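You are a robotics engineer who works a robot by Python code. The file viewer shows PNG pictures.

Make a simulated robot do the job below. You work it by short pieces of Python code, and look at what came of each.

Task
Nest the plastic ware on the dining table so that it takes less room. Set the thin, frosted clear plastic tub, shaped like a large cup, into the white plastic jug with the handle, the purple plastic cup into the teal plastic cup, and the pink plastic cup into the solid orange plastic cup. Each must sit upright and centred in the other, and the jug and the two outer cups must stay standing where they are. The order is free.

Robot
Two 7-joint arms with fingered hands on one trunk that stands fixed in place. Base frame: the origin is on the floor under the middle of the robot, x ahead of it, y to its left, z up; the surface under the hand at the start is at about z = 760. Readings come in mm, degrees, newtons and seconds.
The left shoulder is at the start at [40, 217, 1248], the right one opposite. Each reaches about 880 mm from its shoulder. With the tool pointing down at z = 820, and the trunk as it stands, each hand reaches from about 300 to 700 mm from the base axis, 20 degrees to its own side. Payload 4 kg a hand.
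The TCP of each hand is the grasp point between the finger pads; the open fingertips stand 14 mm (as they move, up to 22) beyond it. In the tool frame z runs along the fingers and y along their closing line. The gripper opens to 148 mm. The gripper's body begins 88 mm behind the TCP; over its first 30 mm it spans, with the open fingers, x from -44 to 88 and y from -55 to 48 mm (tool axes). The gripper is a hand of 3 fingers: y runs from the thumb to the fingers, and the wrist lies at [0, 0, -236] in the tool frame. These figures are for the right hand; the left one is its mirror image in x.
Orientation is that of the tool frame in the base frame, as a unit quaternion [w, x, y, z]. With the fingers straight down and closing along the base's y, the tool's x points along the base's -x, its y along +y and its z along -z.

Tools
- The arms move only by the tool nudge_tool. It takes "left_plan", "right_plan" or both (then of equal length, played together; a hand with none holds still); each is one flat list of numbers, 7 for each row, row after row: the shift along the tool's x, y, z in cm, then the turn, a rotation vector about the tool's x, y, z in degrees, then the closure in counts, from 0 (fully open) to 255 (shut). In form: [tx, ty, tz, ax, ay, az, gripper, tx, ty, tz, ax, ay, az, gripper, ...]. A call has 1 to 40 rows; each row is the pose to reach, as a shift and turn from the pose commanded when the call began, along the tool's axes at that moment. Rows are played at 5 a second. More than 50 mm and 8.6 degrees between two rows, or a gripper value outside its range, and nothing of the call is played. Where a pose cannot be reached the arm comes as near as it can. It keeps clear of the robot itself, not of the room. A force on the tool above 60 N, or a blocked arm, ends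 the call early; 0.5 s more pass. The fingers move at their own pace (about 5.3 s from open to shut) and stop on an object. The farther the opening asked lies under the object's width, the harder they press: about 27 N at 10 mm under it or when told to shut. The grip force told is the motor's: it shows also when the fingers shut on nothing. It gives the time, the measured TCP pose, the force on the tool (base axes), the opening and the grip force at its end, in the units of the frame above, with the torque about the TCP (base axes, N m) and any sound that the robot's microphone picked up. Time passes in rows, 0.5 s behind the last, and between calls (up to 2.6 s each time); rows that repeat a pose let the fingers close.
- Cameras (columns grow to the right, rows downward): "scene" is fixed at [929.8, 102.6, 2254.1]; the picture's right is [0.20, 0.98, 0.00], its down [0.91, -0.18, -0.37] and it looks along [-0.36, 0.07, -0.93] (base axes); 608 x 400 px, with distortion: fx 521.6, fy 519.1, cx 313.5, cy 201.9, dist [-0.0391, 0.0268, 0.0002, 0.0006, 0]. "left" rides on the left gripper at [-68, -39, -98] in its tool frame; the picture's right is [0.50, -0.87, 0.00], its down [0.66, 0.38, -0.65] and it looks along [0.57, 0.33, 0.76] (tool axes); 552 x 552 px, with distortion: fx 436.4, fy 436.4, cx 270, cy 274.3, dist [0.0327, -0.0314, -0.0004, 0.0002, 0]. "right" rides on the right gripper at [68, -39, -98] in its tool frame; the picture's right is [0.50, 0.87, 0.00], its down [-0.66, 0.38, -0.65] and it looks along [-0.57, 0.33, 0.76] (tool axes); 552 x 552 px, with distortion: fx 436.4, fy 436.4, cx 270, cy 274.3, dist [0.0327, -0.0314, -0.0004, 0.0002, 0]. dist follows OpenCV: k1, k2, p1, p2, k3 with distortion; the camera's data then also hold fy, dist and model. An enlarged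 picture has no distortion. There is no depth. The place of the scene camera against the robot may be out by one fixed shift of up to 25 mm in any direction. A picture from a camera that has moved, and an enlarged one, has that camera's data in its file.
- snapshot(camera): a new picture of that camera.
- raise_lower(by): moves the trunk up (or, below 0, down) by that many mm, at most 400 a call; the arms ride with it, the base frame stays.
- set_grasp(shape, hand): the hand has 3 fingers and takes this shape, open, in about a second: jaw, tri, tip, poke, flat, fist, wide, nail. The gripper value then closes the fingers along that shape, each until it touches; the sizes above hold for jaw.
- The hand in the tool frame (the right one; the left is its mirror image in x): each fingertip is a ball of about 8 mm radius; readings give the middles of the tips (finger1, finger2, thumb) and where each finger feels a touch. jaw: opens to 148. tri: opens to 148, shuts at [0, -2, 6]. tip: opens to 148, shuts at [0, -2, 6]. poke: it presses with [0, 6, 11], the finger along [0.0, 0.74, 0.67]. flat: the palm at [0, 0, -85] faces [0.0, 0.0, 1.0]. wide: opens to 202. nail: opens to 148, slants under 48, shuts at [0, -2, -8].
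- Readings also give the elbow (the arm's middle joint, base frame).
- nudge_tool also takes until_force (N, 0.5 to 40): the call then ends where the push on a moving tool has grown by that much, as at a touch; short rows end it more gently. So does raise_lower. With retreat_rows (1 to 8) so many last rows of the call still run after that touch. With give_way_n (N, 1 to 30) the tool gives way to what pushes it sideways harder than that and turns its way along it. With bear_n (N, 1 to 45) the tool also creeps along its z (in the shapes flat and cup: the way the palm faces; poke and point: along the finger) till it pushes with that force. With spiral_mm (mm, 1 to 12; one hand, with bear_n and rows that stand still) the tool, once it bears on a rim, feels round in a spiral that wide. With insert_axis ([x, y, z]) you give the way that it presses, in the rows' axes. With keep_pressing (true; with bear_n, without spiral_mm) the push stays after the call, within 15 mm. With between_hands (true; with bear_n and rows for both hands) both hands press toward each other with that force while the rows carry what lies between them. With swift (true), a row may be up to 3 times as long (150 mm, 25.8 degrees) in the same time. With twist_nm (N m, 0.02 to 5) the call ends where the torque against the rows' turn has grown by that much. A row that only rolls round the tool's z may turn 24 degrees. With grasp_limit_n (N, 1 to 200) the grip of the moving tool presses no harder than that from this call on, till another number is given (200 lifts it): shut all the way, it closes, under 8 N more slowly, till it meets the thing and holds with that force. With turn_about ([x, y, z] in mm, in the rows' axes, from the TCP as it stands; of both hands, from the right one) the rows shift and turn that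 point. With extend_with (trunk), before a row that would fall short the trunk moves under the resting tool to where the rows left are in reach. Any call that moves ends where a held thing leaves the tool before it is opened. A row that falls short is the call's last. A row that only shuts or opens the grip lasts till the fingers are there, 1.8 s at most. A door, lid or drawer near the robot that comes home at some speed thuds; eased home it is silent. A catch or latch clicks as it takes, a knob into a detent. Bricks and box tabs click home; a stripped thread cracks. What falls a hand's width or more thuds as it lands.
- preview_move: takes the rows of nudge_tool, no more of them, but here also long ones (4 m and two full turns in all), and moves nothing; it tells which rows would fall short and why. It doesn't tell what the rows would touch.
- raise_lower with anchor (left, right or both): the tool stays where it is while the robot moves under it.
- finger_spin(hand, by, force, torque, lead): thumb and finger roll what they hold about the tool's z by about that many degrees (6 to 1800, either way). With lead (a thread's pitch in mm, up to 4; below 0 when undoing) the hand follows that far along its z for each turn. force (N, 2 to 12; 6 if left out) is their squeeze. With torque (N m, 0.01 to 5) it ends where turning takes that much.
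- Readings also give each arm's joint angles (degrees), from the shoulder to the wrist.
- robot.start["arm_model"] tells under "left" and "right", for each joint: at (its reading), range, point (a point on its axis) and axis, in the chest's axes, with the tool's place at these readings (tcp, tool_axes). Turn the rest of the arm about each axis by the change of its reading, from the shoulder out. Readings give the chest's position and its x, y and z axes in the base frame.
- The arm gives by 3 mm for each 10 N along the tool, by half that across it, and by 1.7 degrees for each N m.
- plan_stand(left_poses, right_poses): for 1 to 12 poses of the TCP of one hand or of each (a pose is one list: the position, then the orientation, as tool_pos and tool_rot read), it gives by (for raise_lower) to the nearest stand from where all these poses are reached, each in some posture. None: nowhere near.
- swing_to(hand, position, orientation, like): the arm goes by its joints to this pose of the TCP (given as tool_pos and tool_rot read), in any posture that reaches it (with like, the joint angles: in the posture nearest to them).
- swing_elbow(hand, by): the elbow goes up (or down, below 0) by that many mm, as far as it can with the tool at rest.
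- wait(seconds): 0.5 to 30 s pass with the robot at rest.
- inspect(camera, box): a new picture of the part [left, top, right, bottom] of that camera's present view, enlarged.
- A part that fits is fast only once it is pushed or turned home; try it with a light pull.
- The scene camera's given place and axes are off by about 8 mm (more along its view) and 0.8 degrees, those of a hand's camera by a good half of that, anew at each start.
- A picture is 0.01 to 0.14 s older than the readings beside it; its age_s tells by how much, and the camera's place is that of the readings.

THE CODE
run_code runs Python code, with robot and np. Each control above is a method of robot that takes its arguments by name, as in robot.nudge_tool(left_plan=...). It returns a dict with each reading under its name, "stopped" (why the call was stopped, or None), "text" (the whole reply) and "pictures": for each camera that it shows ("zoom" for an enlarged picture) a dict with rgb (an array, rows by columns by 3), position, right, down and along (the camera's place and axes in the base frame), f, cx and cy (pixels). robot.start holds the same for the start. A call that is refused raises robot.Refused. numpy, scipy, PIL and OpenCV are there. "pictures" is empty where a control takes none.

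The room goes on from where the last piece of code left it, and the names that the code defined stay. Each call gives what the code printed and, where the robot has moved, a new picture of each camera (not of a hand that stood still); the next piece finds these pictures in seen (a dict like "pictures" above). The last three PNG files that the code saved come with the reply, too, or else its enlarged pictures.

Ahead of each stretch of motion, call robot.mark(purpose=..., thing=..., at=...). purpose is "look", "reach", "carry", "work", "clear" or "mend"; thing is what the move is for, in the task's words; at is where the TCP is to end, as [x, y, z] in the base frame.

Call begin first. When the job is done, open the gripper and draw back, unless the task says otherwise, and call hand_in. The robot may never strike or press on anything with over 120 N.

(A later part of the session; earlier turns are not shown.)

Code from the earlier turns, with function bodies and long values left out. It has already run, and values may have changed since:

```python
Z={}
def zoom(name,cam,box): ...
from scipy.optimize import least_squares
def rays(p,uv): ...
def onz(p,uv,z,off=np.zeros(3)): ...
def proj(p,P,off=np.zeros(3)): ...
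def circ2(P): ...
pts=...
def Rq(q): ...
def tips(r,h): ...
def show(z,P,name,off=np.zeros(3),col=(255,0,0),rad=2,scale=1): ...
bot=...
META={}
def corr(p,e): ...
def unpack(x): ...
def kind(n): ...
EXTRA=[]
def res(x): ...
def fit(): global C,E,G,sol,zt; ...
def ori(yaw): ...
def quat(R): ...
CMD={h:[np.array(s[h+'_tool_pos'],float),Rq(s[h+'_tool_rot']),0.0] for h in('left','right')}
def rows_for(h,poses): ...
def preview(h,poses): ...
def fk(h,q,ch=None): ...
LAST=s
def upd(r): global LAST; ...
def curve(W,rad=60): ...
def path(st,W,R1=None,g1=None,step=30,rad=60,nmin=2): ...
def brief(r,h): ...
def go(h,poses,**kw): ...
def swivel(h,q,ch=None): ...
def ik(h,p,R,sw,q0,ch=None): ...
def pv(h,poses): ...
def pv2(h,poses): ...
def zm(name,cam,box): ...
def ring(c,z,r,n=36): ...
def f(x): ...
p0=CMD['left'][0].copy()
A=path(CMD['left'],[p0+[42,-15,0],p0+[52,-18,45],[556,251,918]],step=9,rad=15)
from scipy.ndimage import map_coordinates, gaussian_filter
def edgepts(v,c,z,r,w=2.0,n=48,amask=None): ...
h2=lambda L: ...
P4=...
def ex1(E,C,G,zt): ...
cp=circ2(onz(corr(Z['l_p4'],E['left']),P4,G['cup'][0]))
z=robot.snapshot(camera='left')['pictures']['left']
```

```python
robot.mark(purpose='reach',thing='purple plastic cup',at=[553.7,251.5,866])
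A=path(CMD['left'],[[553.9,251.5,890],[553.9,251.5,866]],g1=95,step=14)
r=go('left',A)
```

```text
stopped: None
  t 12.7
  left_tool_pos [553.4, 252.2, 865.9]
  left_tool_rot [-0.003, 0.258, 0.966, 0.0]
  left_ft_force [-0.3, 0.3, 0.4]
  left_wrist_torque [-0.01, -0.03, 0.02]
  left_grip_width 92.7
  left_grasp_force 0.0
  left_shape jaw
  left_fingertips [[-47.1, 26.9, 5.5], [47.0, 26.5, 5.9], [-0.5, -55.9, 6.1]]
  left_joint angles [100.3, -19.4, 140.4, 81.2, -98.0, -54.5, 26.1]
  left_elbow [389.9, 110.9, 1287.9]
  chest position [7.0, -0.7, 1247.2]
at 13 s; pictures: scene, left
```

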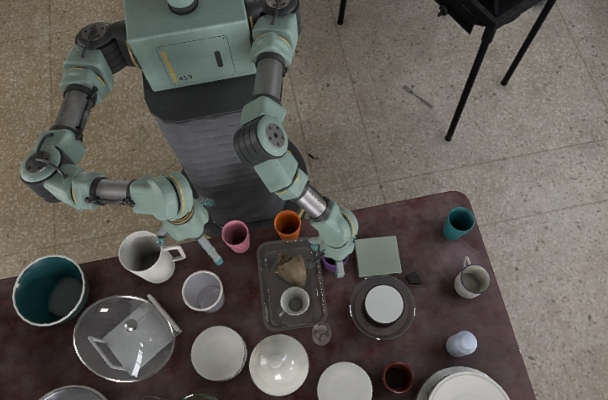

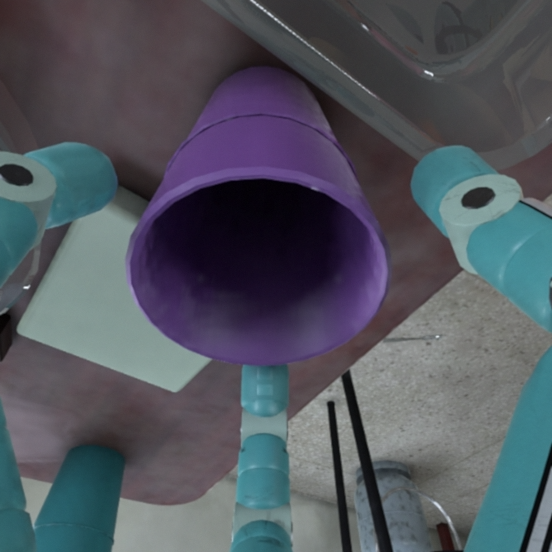

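```python
def grip(h,g,n=1,**kw):
    r=robot.nudge_tool(**{h+'_plan':[0,0,0,0,0,0,g]*n},**kw); upd(r); CMD[h][2]=g; brief(r,h); return r
r=grip('left',255,1,grasp_limit_n=8); print(r['text'])
```

```text
stopped: None
  t 14.2
  left_tool_pos [553.7, 252.2, 865.5]
  left_tool_rot [-0.003, 0.258, 0.966, 0.0]
  left_ft_force [0.5, -0.4, 0.4]
  left_mean force [-0.18, -0.16, -0.06]
  left_wrist_torque [0.0, -0.02, 0.01]
  left_grip_width 65.6
  left_grasp_force 8.0
  left_shape jaw
  left_fingertips [[-36.4, 19.4, 5.8], [36.1, 20.5, 6.3], [-0.3, -41.3, 5.9]]
  left_touch [[-30.0, 17.4, 5.7], [31.0, 17.3, 4.8], [0.7, -34.7, 5.3]]
  left_joint angles [100.2, -19.4, 140.4, 81.1, -98.0, -54.4, 26.2]
  left_elbow [390.8, 111.7, 1286.7]
  chest position [6.9, -0.7, 1247.2]
t: 14.2
left_tool_pos: [553.7, 252.2, 865.5]
left_tool_rot: [-0.003, 0.258, 0.966, 0.0]
left_ft_force: [0.5, -0.4, 0.4]
left_mean force: [-0.18, -0.16, -0.06]
left_wrist_torque: [0.0, -0.02, 0.01]
left_grip_width: 65.6
left_grasp_force: 8.0
left_shape: jaw
left_fingertips: [[-36.4, 19.4, 5.8], [36.1, 20.5, 6.3], [-0.3, -41.3, 5.9]]
left_touch: [[-30.0, 17.4, 5.7], [31.0, 17.3, 4.8], [0.7, -34.7, 5.3]]
left_joint angles: [100.2, -19.4, 140.4, 81.1, -98.0, -54.4, 26.2]
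left_elbow: [390.8, 111.7, 1286.7]
right_tool_pos: [517.1, -71.7, 1135.6]
right_tool_rot: [-0.001, -0.001, 1.0, -0.001]
right_ft_force: [0.4, 0.9, 0.0]
right_mean force: [0.13, -0.17, -0.33]
right_wrist_torque: [0.0, -0.01, -0.03]
right_grip_width: 148.0
right_grasp_force: 0.1
right_shape: jaw
right_fingertips: [[71.2, 40.9, 6.2], [-71.3, 41.3, 5.5], [0.3, -82.1, 6.1]]
right_joint angles: [100.0, 20.2, -81.8, 87.9, -126.3, 127.3, 114.0]
right_elbow: [386.6, -314.0, 1312.8]
left joints allow a turn about the tool's z of: [200.0, -140.0]
trunk travel left (down, up): [-418.0, 88.0]
chest position: [6.9, -0.7, 1247.2]
chest axes: [[1.0, 0.0, -0.0054], [0.0, 1.0, 0.0002], [0.0054, -0.0002, 1.0]]
at 14 s; pictures: scene, left
```

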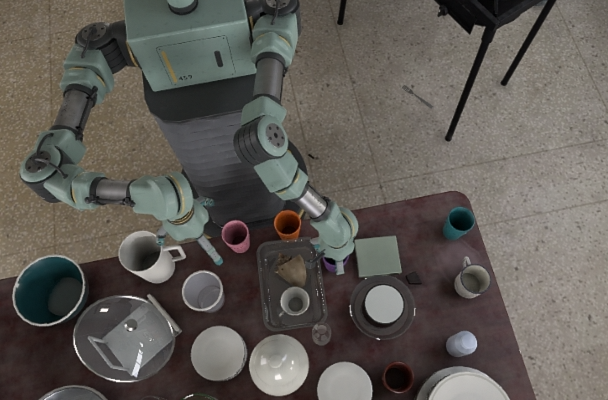

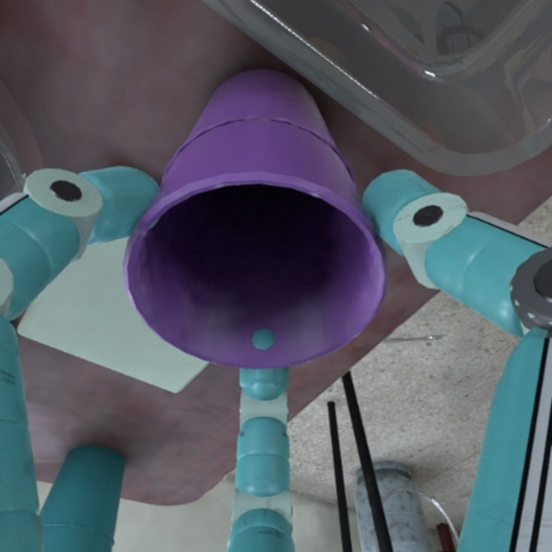

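```python
c=C['teal']
A=path(CMD['left'],[[553.7,252.2,975],[534,560,1008],[c[0],c[1],998]],step=35,rad=80)
print(len(A),pv2('left',A+path(A[-1],[[c[0],c[1],885]],step=25)))
robot.mark(purpose='carry',thing='purple plastic cup',at=[float(c[0]),float(c[1]),895])
r=go('left',A)
```

```text
20 ('left hand would fall short: row 26, 27 (row 26: the arm is stretched; short by 17.0 mm and 0.0 degrees; the last pose is in reach with the trunk moved by -50.0 mm; with e', [532.7, 624.7, 879.7], [879.0, 880.0, 880.0])
stopped: None
  t 19.0
  left_tool_pos [533.1, 627.4, 997.5]
  left_tool_rot [-0.005, 0.259, 0.966, 0.001]
  left_ft_force [-0.7, 1.3, -0.8]
  left_wrist_torque [0.01, -0.03, 0.02]
  left_grip_width 65.6
  left_grasp_force 7.8
  left_shape jaw
  left_fingertips [[-34.9, 20.0, 6.3], [36.1, 20.5, 6.3], [-0.3, -40.0, 6.1]]
  left_touch [[-30.1, 18.2, 5.0], [31.4, 17.7, 5.5], [-0.5, -35.0, 4.4]]
  left_joint angles [98.3, 29.4, 124.2, 30.2, -99.6, -93.5, 34.7]
  left_elbow [344.4, 416.6, 1275.3]
  chest position [5.5, 1.0, 1245.5]
at 19 s; pictures: scene, left
```

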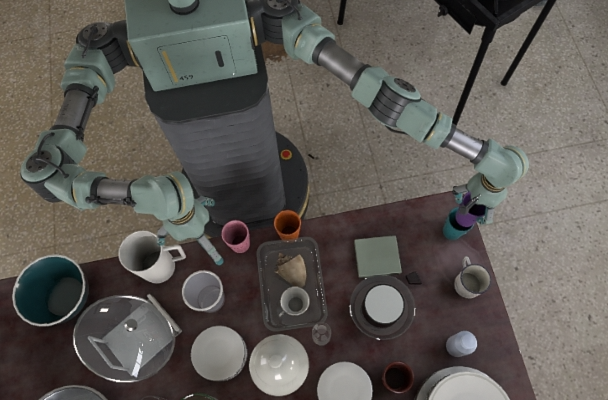

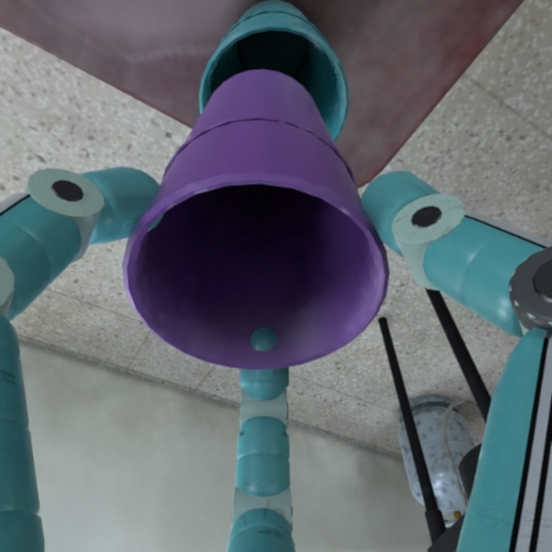

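```python
z=zm('l_teal5','left',[190,0,360,170])
p,R,_=CMD['left']
def tring(h,c,zt_,r,n=36):
    p,R,_=CMD[h]; return p+R.apply(ring(c,zt_,r,n))
im=np.r_[ring(C['teal'],G['cup'][0],G['cup'][1]),tring('left',[0,0],865.5-zt-2,G['cup'][2])]
show(corr(z,E['left']),im,'a.png',rad=2,scale=2)
z=zm('l_p5','left',[100,60,420,380])
show(corr(z,E['left']),np.r_[tring('left',[0,0],865.5-G['cup'][0],G['cup'][1]),tring('left',[0,0],865.5-zt-2,G['cup'][2])],'b.png',rad=2,scale=2)
z=zm('s_teal5','scene',[420,180,520,246])
show(corr(z,E['scene']),im,'c.png',rad=2,scale=2)
```

```text
l_teal5 {'f': 1421.9, 'cx': 259.8, 'cy': 888.2} (552, 552, 3)
l_p5 {'f': 756.0, 'cx': 293.1, 'cy': 368.8} (552, 552, 3)
s_teal5 {'f': 3103.4, 'cx': -630.5, 'cy': 131.7} (397, 608, 3)
at 19 s; pictures: a.png, b.png, c.png
```

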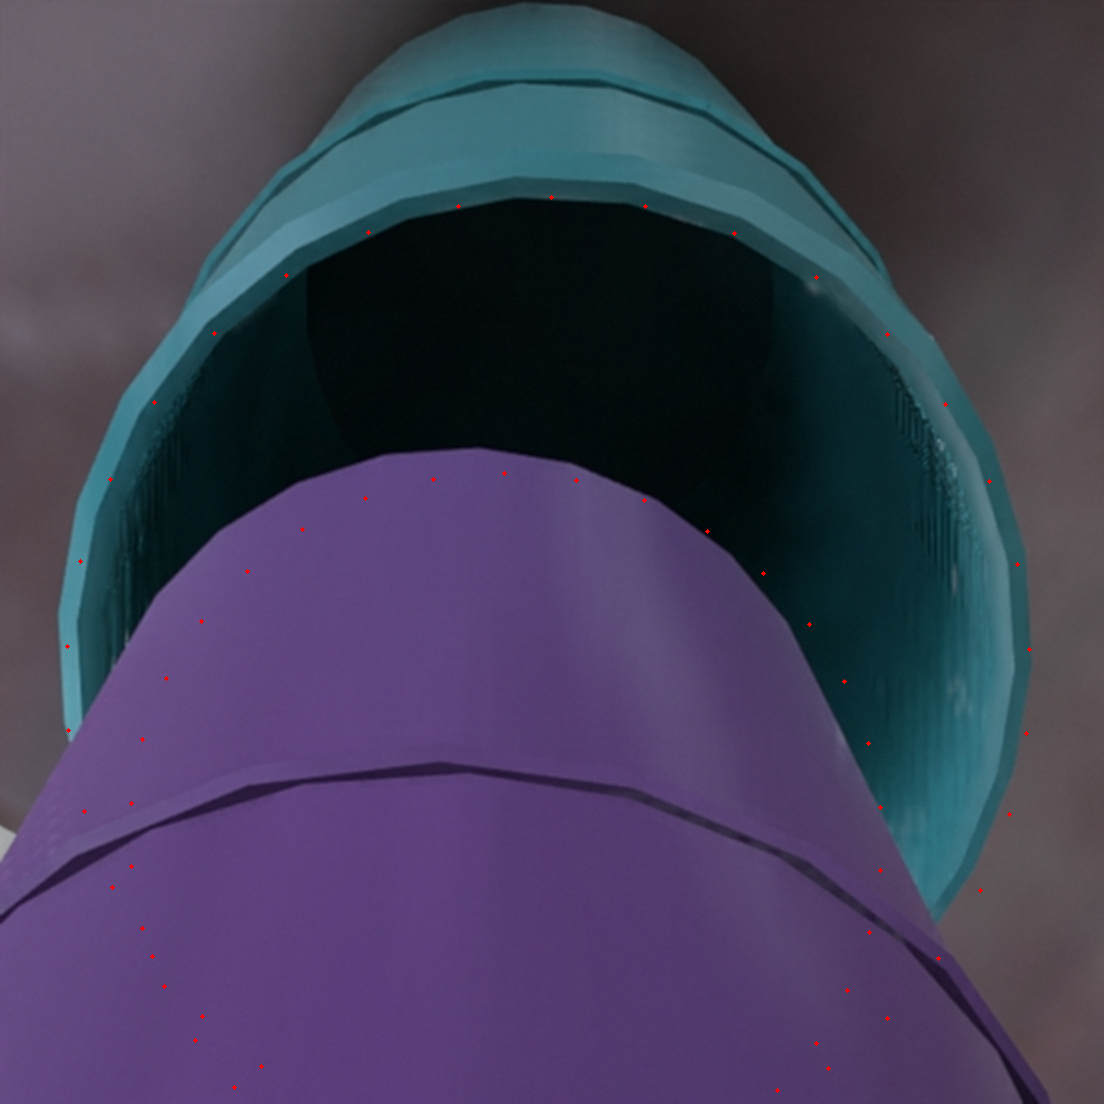

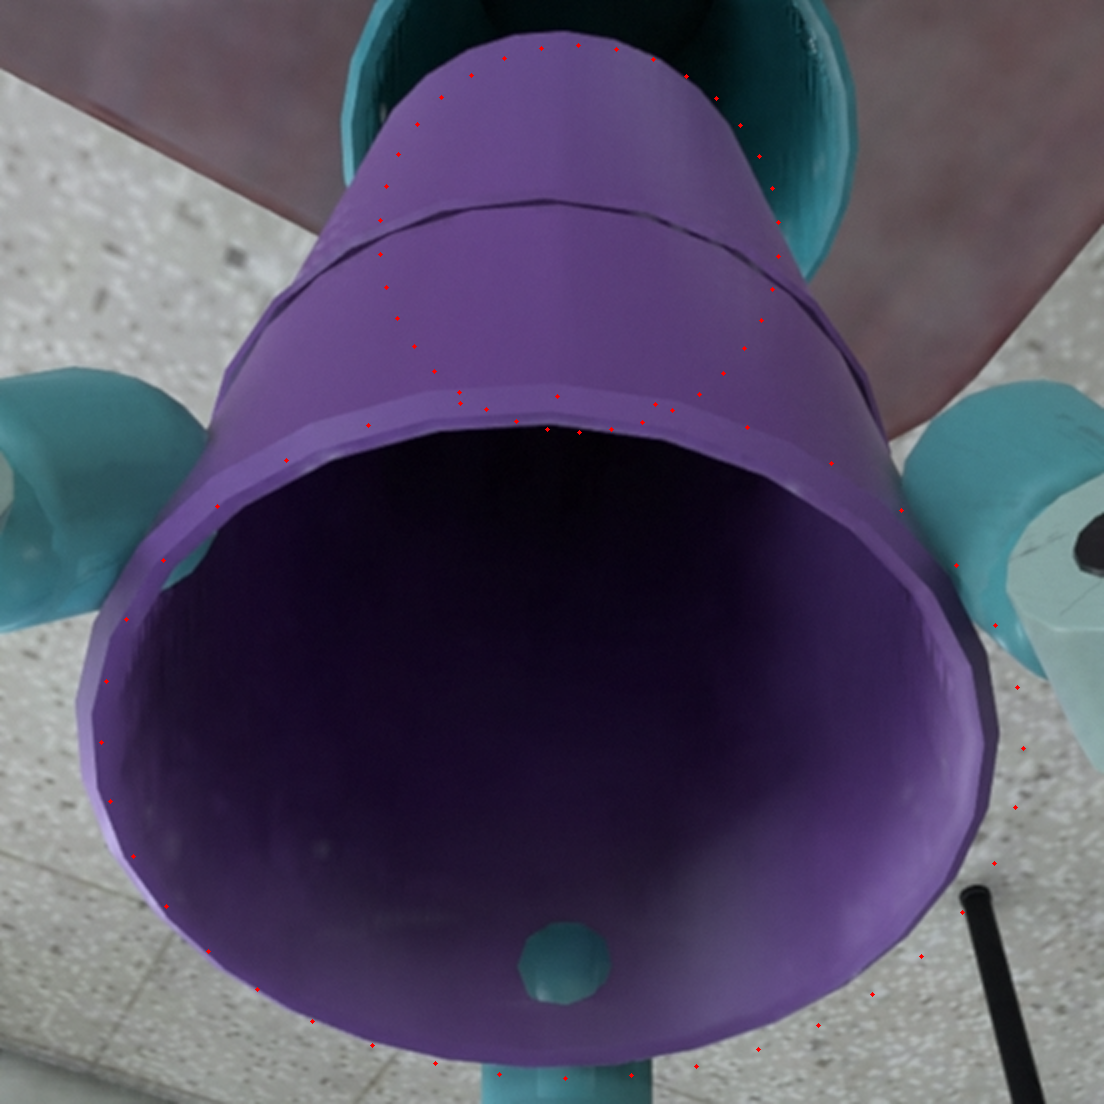

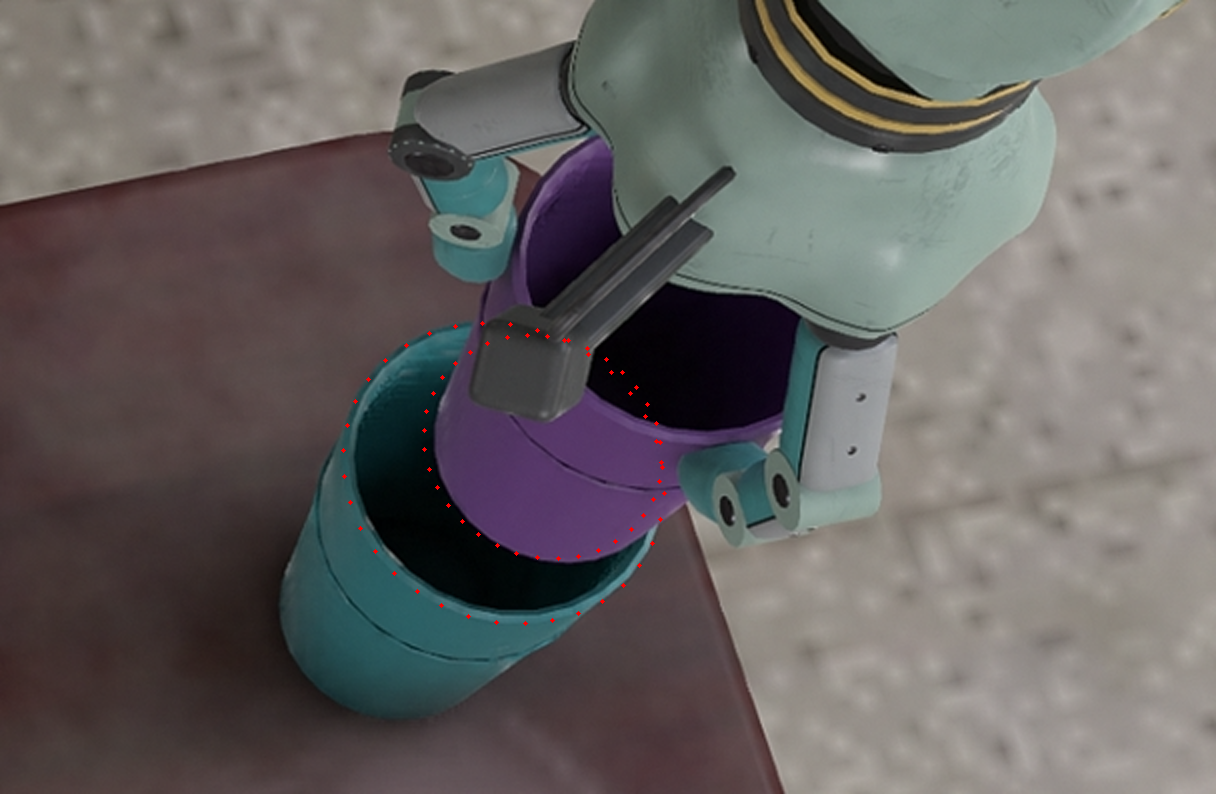

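```python
def cfix(P,r):
    c0=circ2(P)[:2]; return least_squares(lambda c:np.hypot(P[:,0]-c[0],P[:,1]-c[1])-r,c0).x
T5=h2([(64,730),(59,612),(79,500),(122,400),(186,308),(275,233),(390,180),(515,153),(640,157),(755,195),(853,260),(933,339),(990,435),(1025,548),(1031,660),(1013,770),(975,862)])
B5=h2([(158,595),(220,530),(298,481),(385,454),(479,447),(570,462),(656,497),(730,553),(789,621)])
R5=h2([(550,383),(430,390),(315,423),(215,478),(143,543),(95,616),(77,698),(83,775),(111,845),(160,908),(225,967),(297,1010),(380,1043),(467,1063),(560,1067),(650,1058),(738,1037),(820,1000),(895,948),(950,888),(985,815),(999,738),(985,655),(940,577)])
P=onz(corr(Z['l_teal5'],E['left']),T5,G['cup'][0]); print('teal',circ2(P),cfix(P,G['cup'][1])); ct=cfix(P,G['cup'][1])
P=onz(corr(Z['l_teal5'],E['left']),B5,997.5-(865.5-zt-2)); print('purple bottom',circ2(P),cfix(P,G['cup'][2])); cb=cfix(P,G['cup'][2])
P=onz(corr(Z['l_p5'],E['left']),R5,997.5-(865.5-G['cup'][0])); print('purple rim',circ2(P)); cr=cfix(P,G['cup'][1])
print(ct-cb,ct-cr)
d=ct-(cb+cr)/2; tg=CMD['left'][0][:2]+d; print(tg)
for zz in (940,920,900,885): print(zz,pv2('left',path(CMD['left'],[[tg[0],tg[1],980],[tg[0],tg[1],zz]],step=12)))
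```

```text
teal (np.float64(531.9660250558252), np.float64(622.3099035283469), np.float64(37.91443786386706), np.float64(0.11671007754202896)) [531.97999013 622.27407512]
purple bottom (np.float64(535.2998483279447), np.float64(628.026048213343), np.float64(27.992358155408905), np.float64(0.03746447369566463)) [535.47661541 627.69051974]
purple rim (np.float64(535.38479014257), np.float64(627.193421186963), np.float64(37.5797401306301), np.float64(0.1932872709182571))
[-3.49662528 -5.41644462] [-3.39400783 -4.84759491]
[529.65468344 622.26798023]
940 ('every row is in reach', [528.7, 619.7, 935.0], [935.0, 935.0, 935.0])
920 ('every row is in reach', [529.0, 619.7, 915.0], [915.0, 915.0, 915.0])
900 ('every row is in reach', [529.0, 619.7, 895.0], [895.0, 895.0, 895.0])
885 ('every row is in reach', [529.0, 619.7, 880.0], [880.0, 880.0, 880.0])
at 19 s; pictures: scene
```

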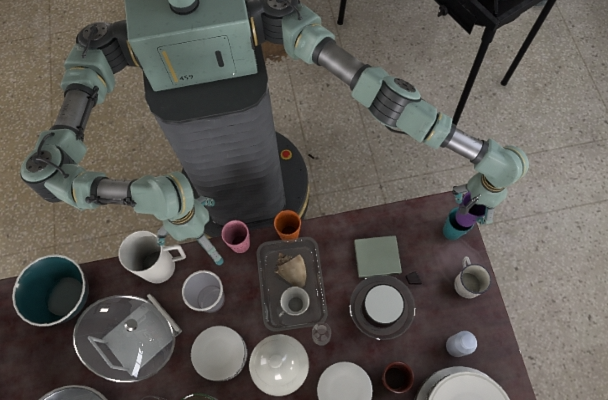

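```python
tgL=tg.copy()
A=path(CMD['left'],[[tg[0]+0.3,tg[1]+1.0,982],[tg[0]+0.3,tg[1]+1.0,938]],step=13,rad=10)
r=go('left',A); print(CMD['left'][0][:2]-tg)
z=zm('s_teal6','scene',[420,185,520,251])
show(corr(z,E['scene']),np.r_[ring(C['teal'],G['cup'][0],G['cup'][1]),ring(C['teal'],zt+2,G['cup'][2])],'c.png',rad=1,scale=2)
```

```text
stopped: None
  t 20.9
  left_tool_pos [531.7, 624.1, 938.5]
  left_tool_rot [-0.005, 0.259, 0.966, 0.001]
  left_ft_force [-1.1, 0.6, -0.7]
  left_wrist_torque [-0.01, -0.01, 0.03]
  left_grip_width 65.6
  left_grasp_force 7.8
  left_shape jaw
  left_fingertips [[-34.9, 20.0, 6.3], [36.1, 20.5, 6.3], [-0.3, -40.0, 6.1]]
  left_touch [[-30.0, 18.1, 4.5], [31.0, 17.8, 6.0], [0.1, -34.7, 5.1]]
  left_joint angles [91.4, 29.1, 124.6, 29.9, -96.5, -88.4, 31.9]
  left_elbow [346.0, 418.3, 1236.7]
  chest position [5.6, 1.0, 1245.5]
[2.04531656 1.83201977]
s_teal6 {'f': 3103.4, 'cx': -630.7, 'cy': 101.6} (397, 608, 3)
at 21 s; pictures: scene, left, c.png
```

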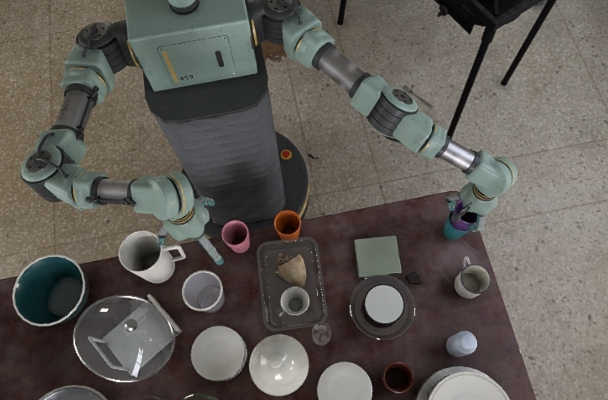

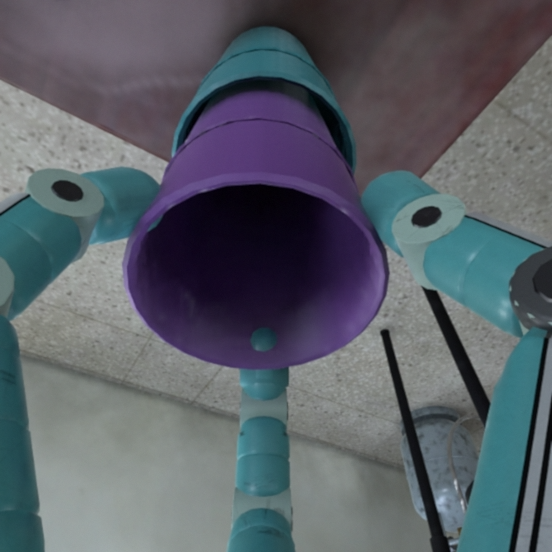

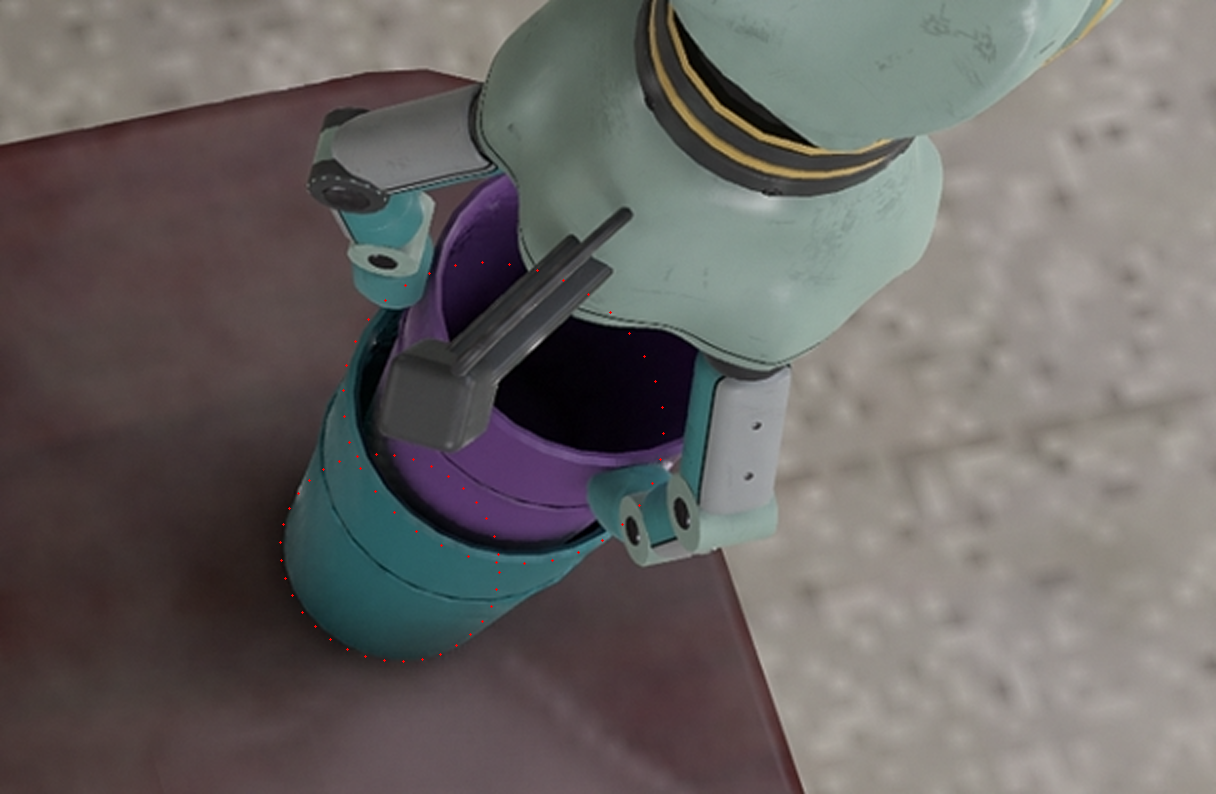

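```python
p0,R0,g0=CMD['left']
A=[(np.array([tg[0],tg[1],zz]),R0,255) for zz in list(np.arange(934,908,-4.5))+list(np.arange(908,885.9,-2))]
print(len(A),pv2('left',A))
r=go('left',A,until_force=3)
z=zm('s_teal7','scene',[420,185,520,251])
show(corr(z,E['scene']),np.r_[ring(C['teal'],G['cup'][0],G['cup'][1]),ring(C['teal'],zt+2,G['cup'][2])],'c.png',rad=1,scale=2)
```

```text
18 ('every row is in reach', [527.7, 618.7, 880.7], [880.0, 881.0, 881.0])
stopped: stopped in row 6 (left hand): the force on the tool changed by as much as was asked; the commanded pose now lies on the row's line, as far along as the tool got
  t 22.7
  left_tool_pos [529.3, 622.5, 918.2]
  left_tool_rot [-0.005, 0.259, 0.966, 0.001]
  left_ft_force [-0.6, 0.3, 1.0]
  left_wrist_torque [0.0, 0.0, -0.03]
  left_grip_width 65.8
  left_grasp_force 7.8
  left_shape jaw
  left_fingertips [[-34.9, 20.0, 6.3], [36.3, 21.1, 7.0], [-0.3, -40.0, 6.1]]
  left_touch [[-29.7, 17.4, 5.1], [31.1, 19.0, 5.5], [0.4, -34.9, 6.1]]
  left_joint angles [89.2, 28.8, 124.5, 30.2, -95.1, -86.5, 30.7]
  left_elbow [349.9, 412.6, 1227.1]
  chest position [5.7, 1.1, 1245.4]
s_teal7 {'f': 3103.4, 'cx': -630.7, 'cy': 101.6} (397, 608, 3)
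at 23 s; pictures: scene, left, c.png
```

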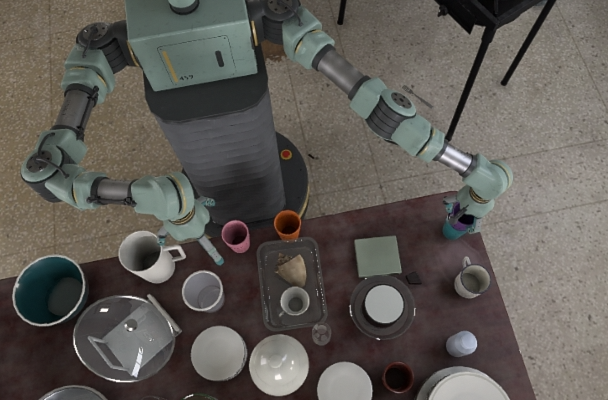

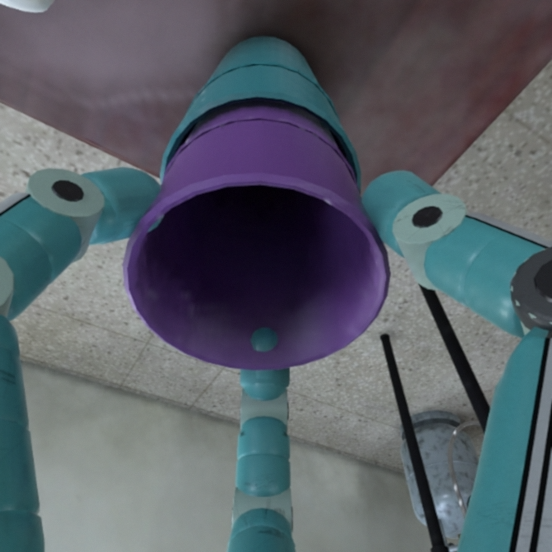

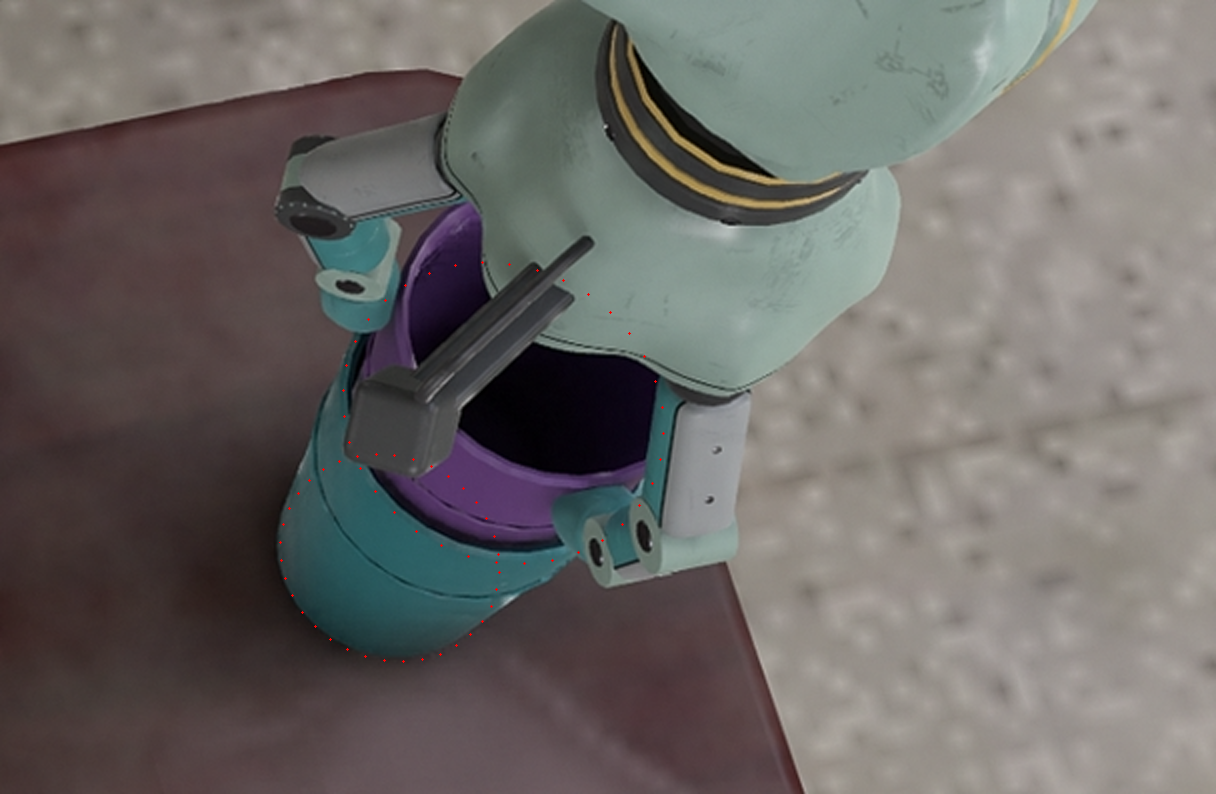

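```python
robot.mark(purpose='clear',thing='purple plastic cup',at=[450,600,1030])
r=grip('left',95,1)
z=zm('s_teal8','scene',[420,185,520,251])
z=zm('l_p8','left',[80,30,450,400])
```

```text
stopped: None
  t 24.0
  left_tool_pos [529.4, 622.3, 918.5]
  left_tool_rot [-0.005, 0.259, 0.966, 0.001]
  left_ft_force [0.8, -0.5, 0.4]
  left_mean force [-0.03, -0.21, -0.04]
  left_wrist_torque [0.01, -0.02, -0.02]
  left_grip_width 91.6
  left_grasp_force 0.0
  left_shape jaw
  left_fingertips [[-47.2, 26.4, 5.2], [47.2, 26.5, 7.0], [0.2, -53.5, 6.4]]
  left_joint angles [89.2, 28.7, 124.5, 30.3, -95.1, -86.5, 30.6]
  left_elbow [349.9, 412.6, 1227.1]
  chest position [5.5, 1.0, 1245.5]
s_teal8 {'f': 3103.4, 'cx': -630.7, 'cy': 101.6} (397, 608, 3)
l_p8 {'f': 654.6, 'cx': 283.4, 'cy': 363.6} (552, 552, 3)
at 24 s; pictures: scene, left, 117_zoom.png, 118_zoom.png
```

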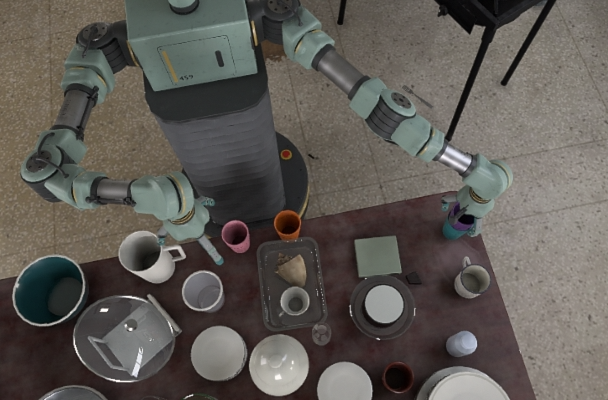

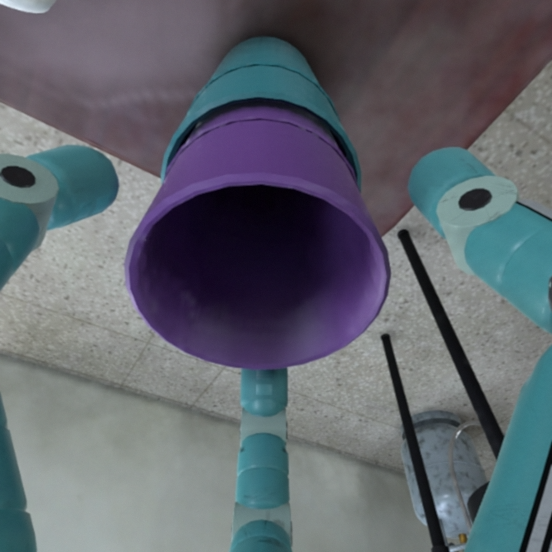

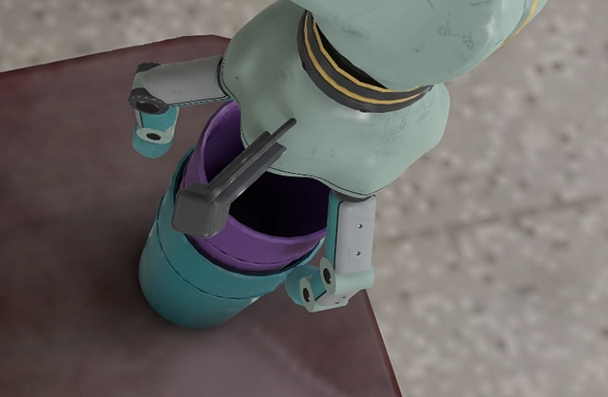

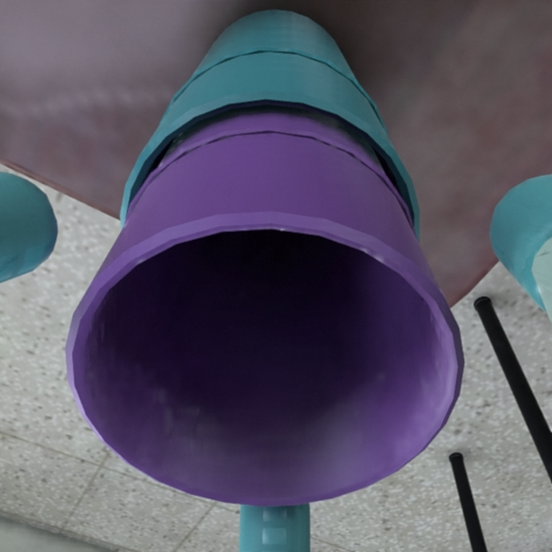

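```python
p0=CMD['left'][0]
A=path(CMD['left'],[p0+[0,0,85],[470,590,1070]],g1=0,step=28,rad=45)
robot.mark(purpose='clear',thing='purple plastic cup',at=[470,590,1070])
r=go('left',A)
c=C['pink']; o_=C['orange']
A=path(CMD['right'],[[c[0],c[1],975],[c[0],c[1],925]],ori(0),80,step=32)
B=path(A[-1],[[c[0],c[1],866]]); Cc=path(B[-1],[[c[0],c[1],1000],[o_[0],o_[1],998]],step=40); D=path(Cc[-1],[[o_[0],o_[1],910]])
t=pv2('right',A+B+Cc+D); print(len(A),len(B),len(Cc),t)
if t[0].startswith('every'):
    robot.mark(purpose='reach',thing='pink plastic cup',at=[float(c[0]),float(c[1]),866])
    r=go('right',A)
```

```text
stopped: None
  t 27.3
  left_tool_pos [465.9, 587.8, 1072.6]
  left_tool_rot [-0.005, 0.259, 0.966, 0.001]
  left_ft_force [-0.8, -0.1, 0.6]
  left_wrist_torque [-0.01, -0.01, 0.02]
  left_grip_width 147.8
  left_grasp_force 0.1
  left_shape jaw
  left_fingertips [[-70.9, 40.9, 6.5], [71.1, 41.4, 6.1], [-0.6, -82.2, 6.0]]
  left_joint angles [114.0, 14.0, 113.6, 70.1, -98.5, -86.3, 11.2]
  left_elbow [359.9, 333.7, 1376.2]
  chest position [7.4, 2.1, 1245.7]
12 3 10 ('every row is in reach', [439.0, 142.0, 906.0], [906.0, 906.0, 906.0])
stopped: None
  t 30.8
  right_tool_pos [439.0, -8.4, 926.0]
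  right_tool_rot [-0.001, -0.001, 1.0, -0.001]
  right_ft_force [-0.7, -0.3, 0.7]
  right_wrist_torque [-0.02, 0.0, -0.03]
  right_grip_width 101.3
  right_grasp_force 0.0
  right_shape jaw
  right_fingertips [[51.2, 30.0, 5.4], [-50.7, 28.7, 6.0], [-0.6, -58.5, 6.4]]
  right_joint angles [75.1, 15.5, -86.0, 102.9, -141.7, 113.9, 139.0]
  right_elbow [389.4, -285.0, 1155.0]
  chest position [7.3, 2.5, 1245.7]
at 31 s; pictures: scene, right, left
```

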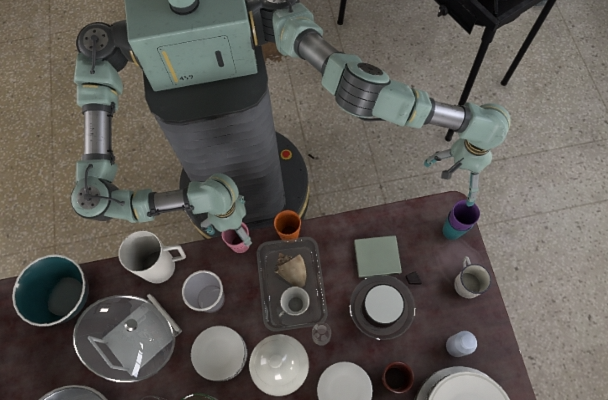

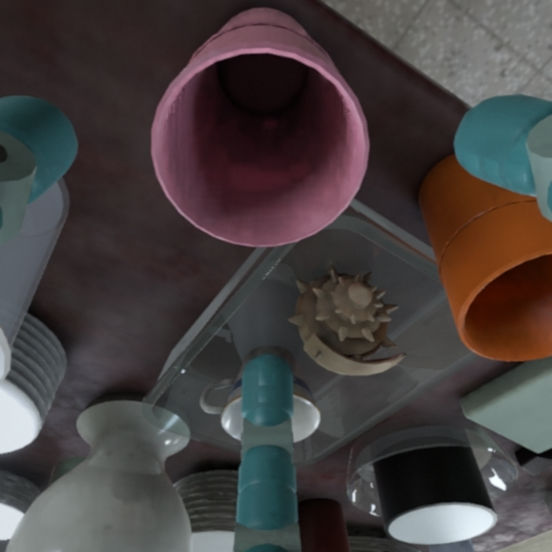

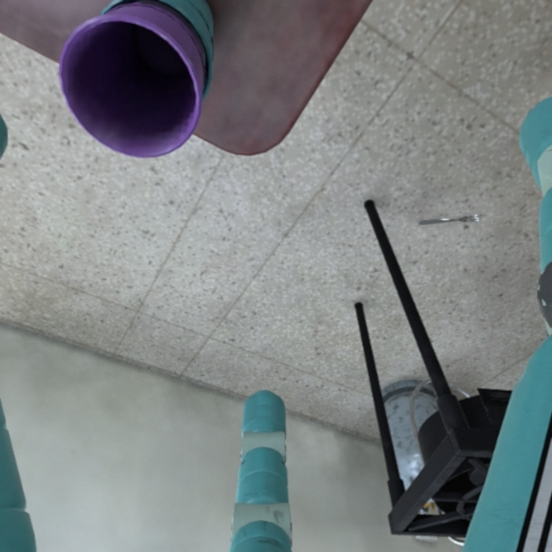

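```python
z=zm('r_pink2','right',[130,0,390,260])
show(corr(z,E['right']),np.r_[ring(C['pink'],G['cup'][0],G['cup'][1]),ring(C['pink'],zt+2,G['cup'][2])],'a.png',rad=2,scale=2,col=(0,255,0))
z=zm('r_or2','right',[332,145,552,365])
show(corr(z,E['right']),np.r_[ring(C['orange'],G['cup'][0],G['cup'][1]),ring(C['orange'],zt+2,G['cup'][2])],'b.png',rad=2,scale=2,col=(0,255,0))
z=zm('s_jug2','scene',[105,225,200,288])
show(corr(z,E['scene']),np.r_[ring(C['jug'],G['jug'][0],G['jug'][1]),ring(C['jug'],zt+2,G['jug'][2])],'c.png',rad=1,scale=2)
print(proj(corr(seen['right'],E['right']),tips(LAST,'right')))
```

```text
r_pink2 {'f': 929.2, 'cx': 297.1, 'cy': 580.6} (552, 552, 3)
r_or2 {'f': 1097.9, 'cx': -153.5, 'cy': 324.0} (552, 552, 3)
s_jug2 {'f': 3242.6, 'cx': 1310.3, 'cy': -144.6} (397, 608, 3)
[[489.88281127 144.81281306]
 [263.25286508 375.87495425]
 [ 37.26816913 146.56499635]]
at 31 s; pictures: a.png, b.png, c.png
```

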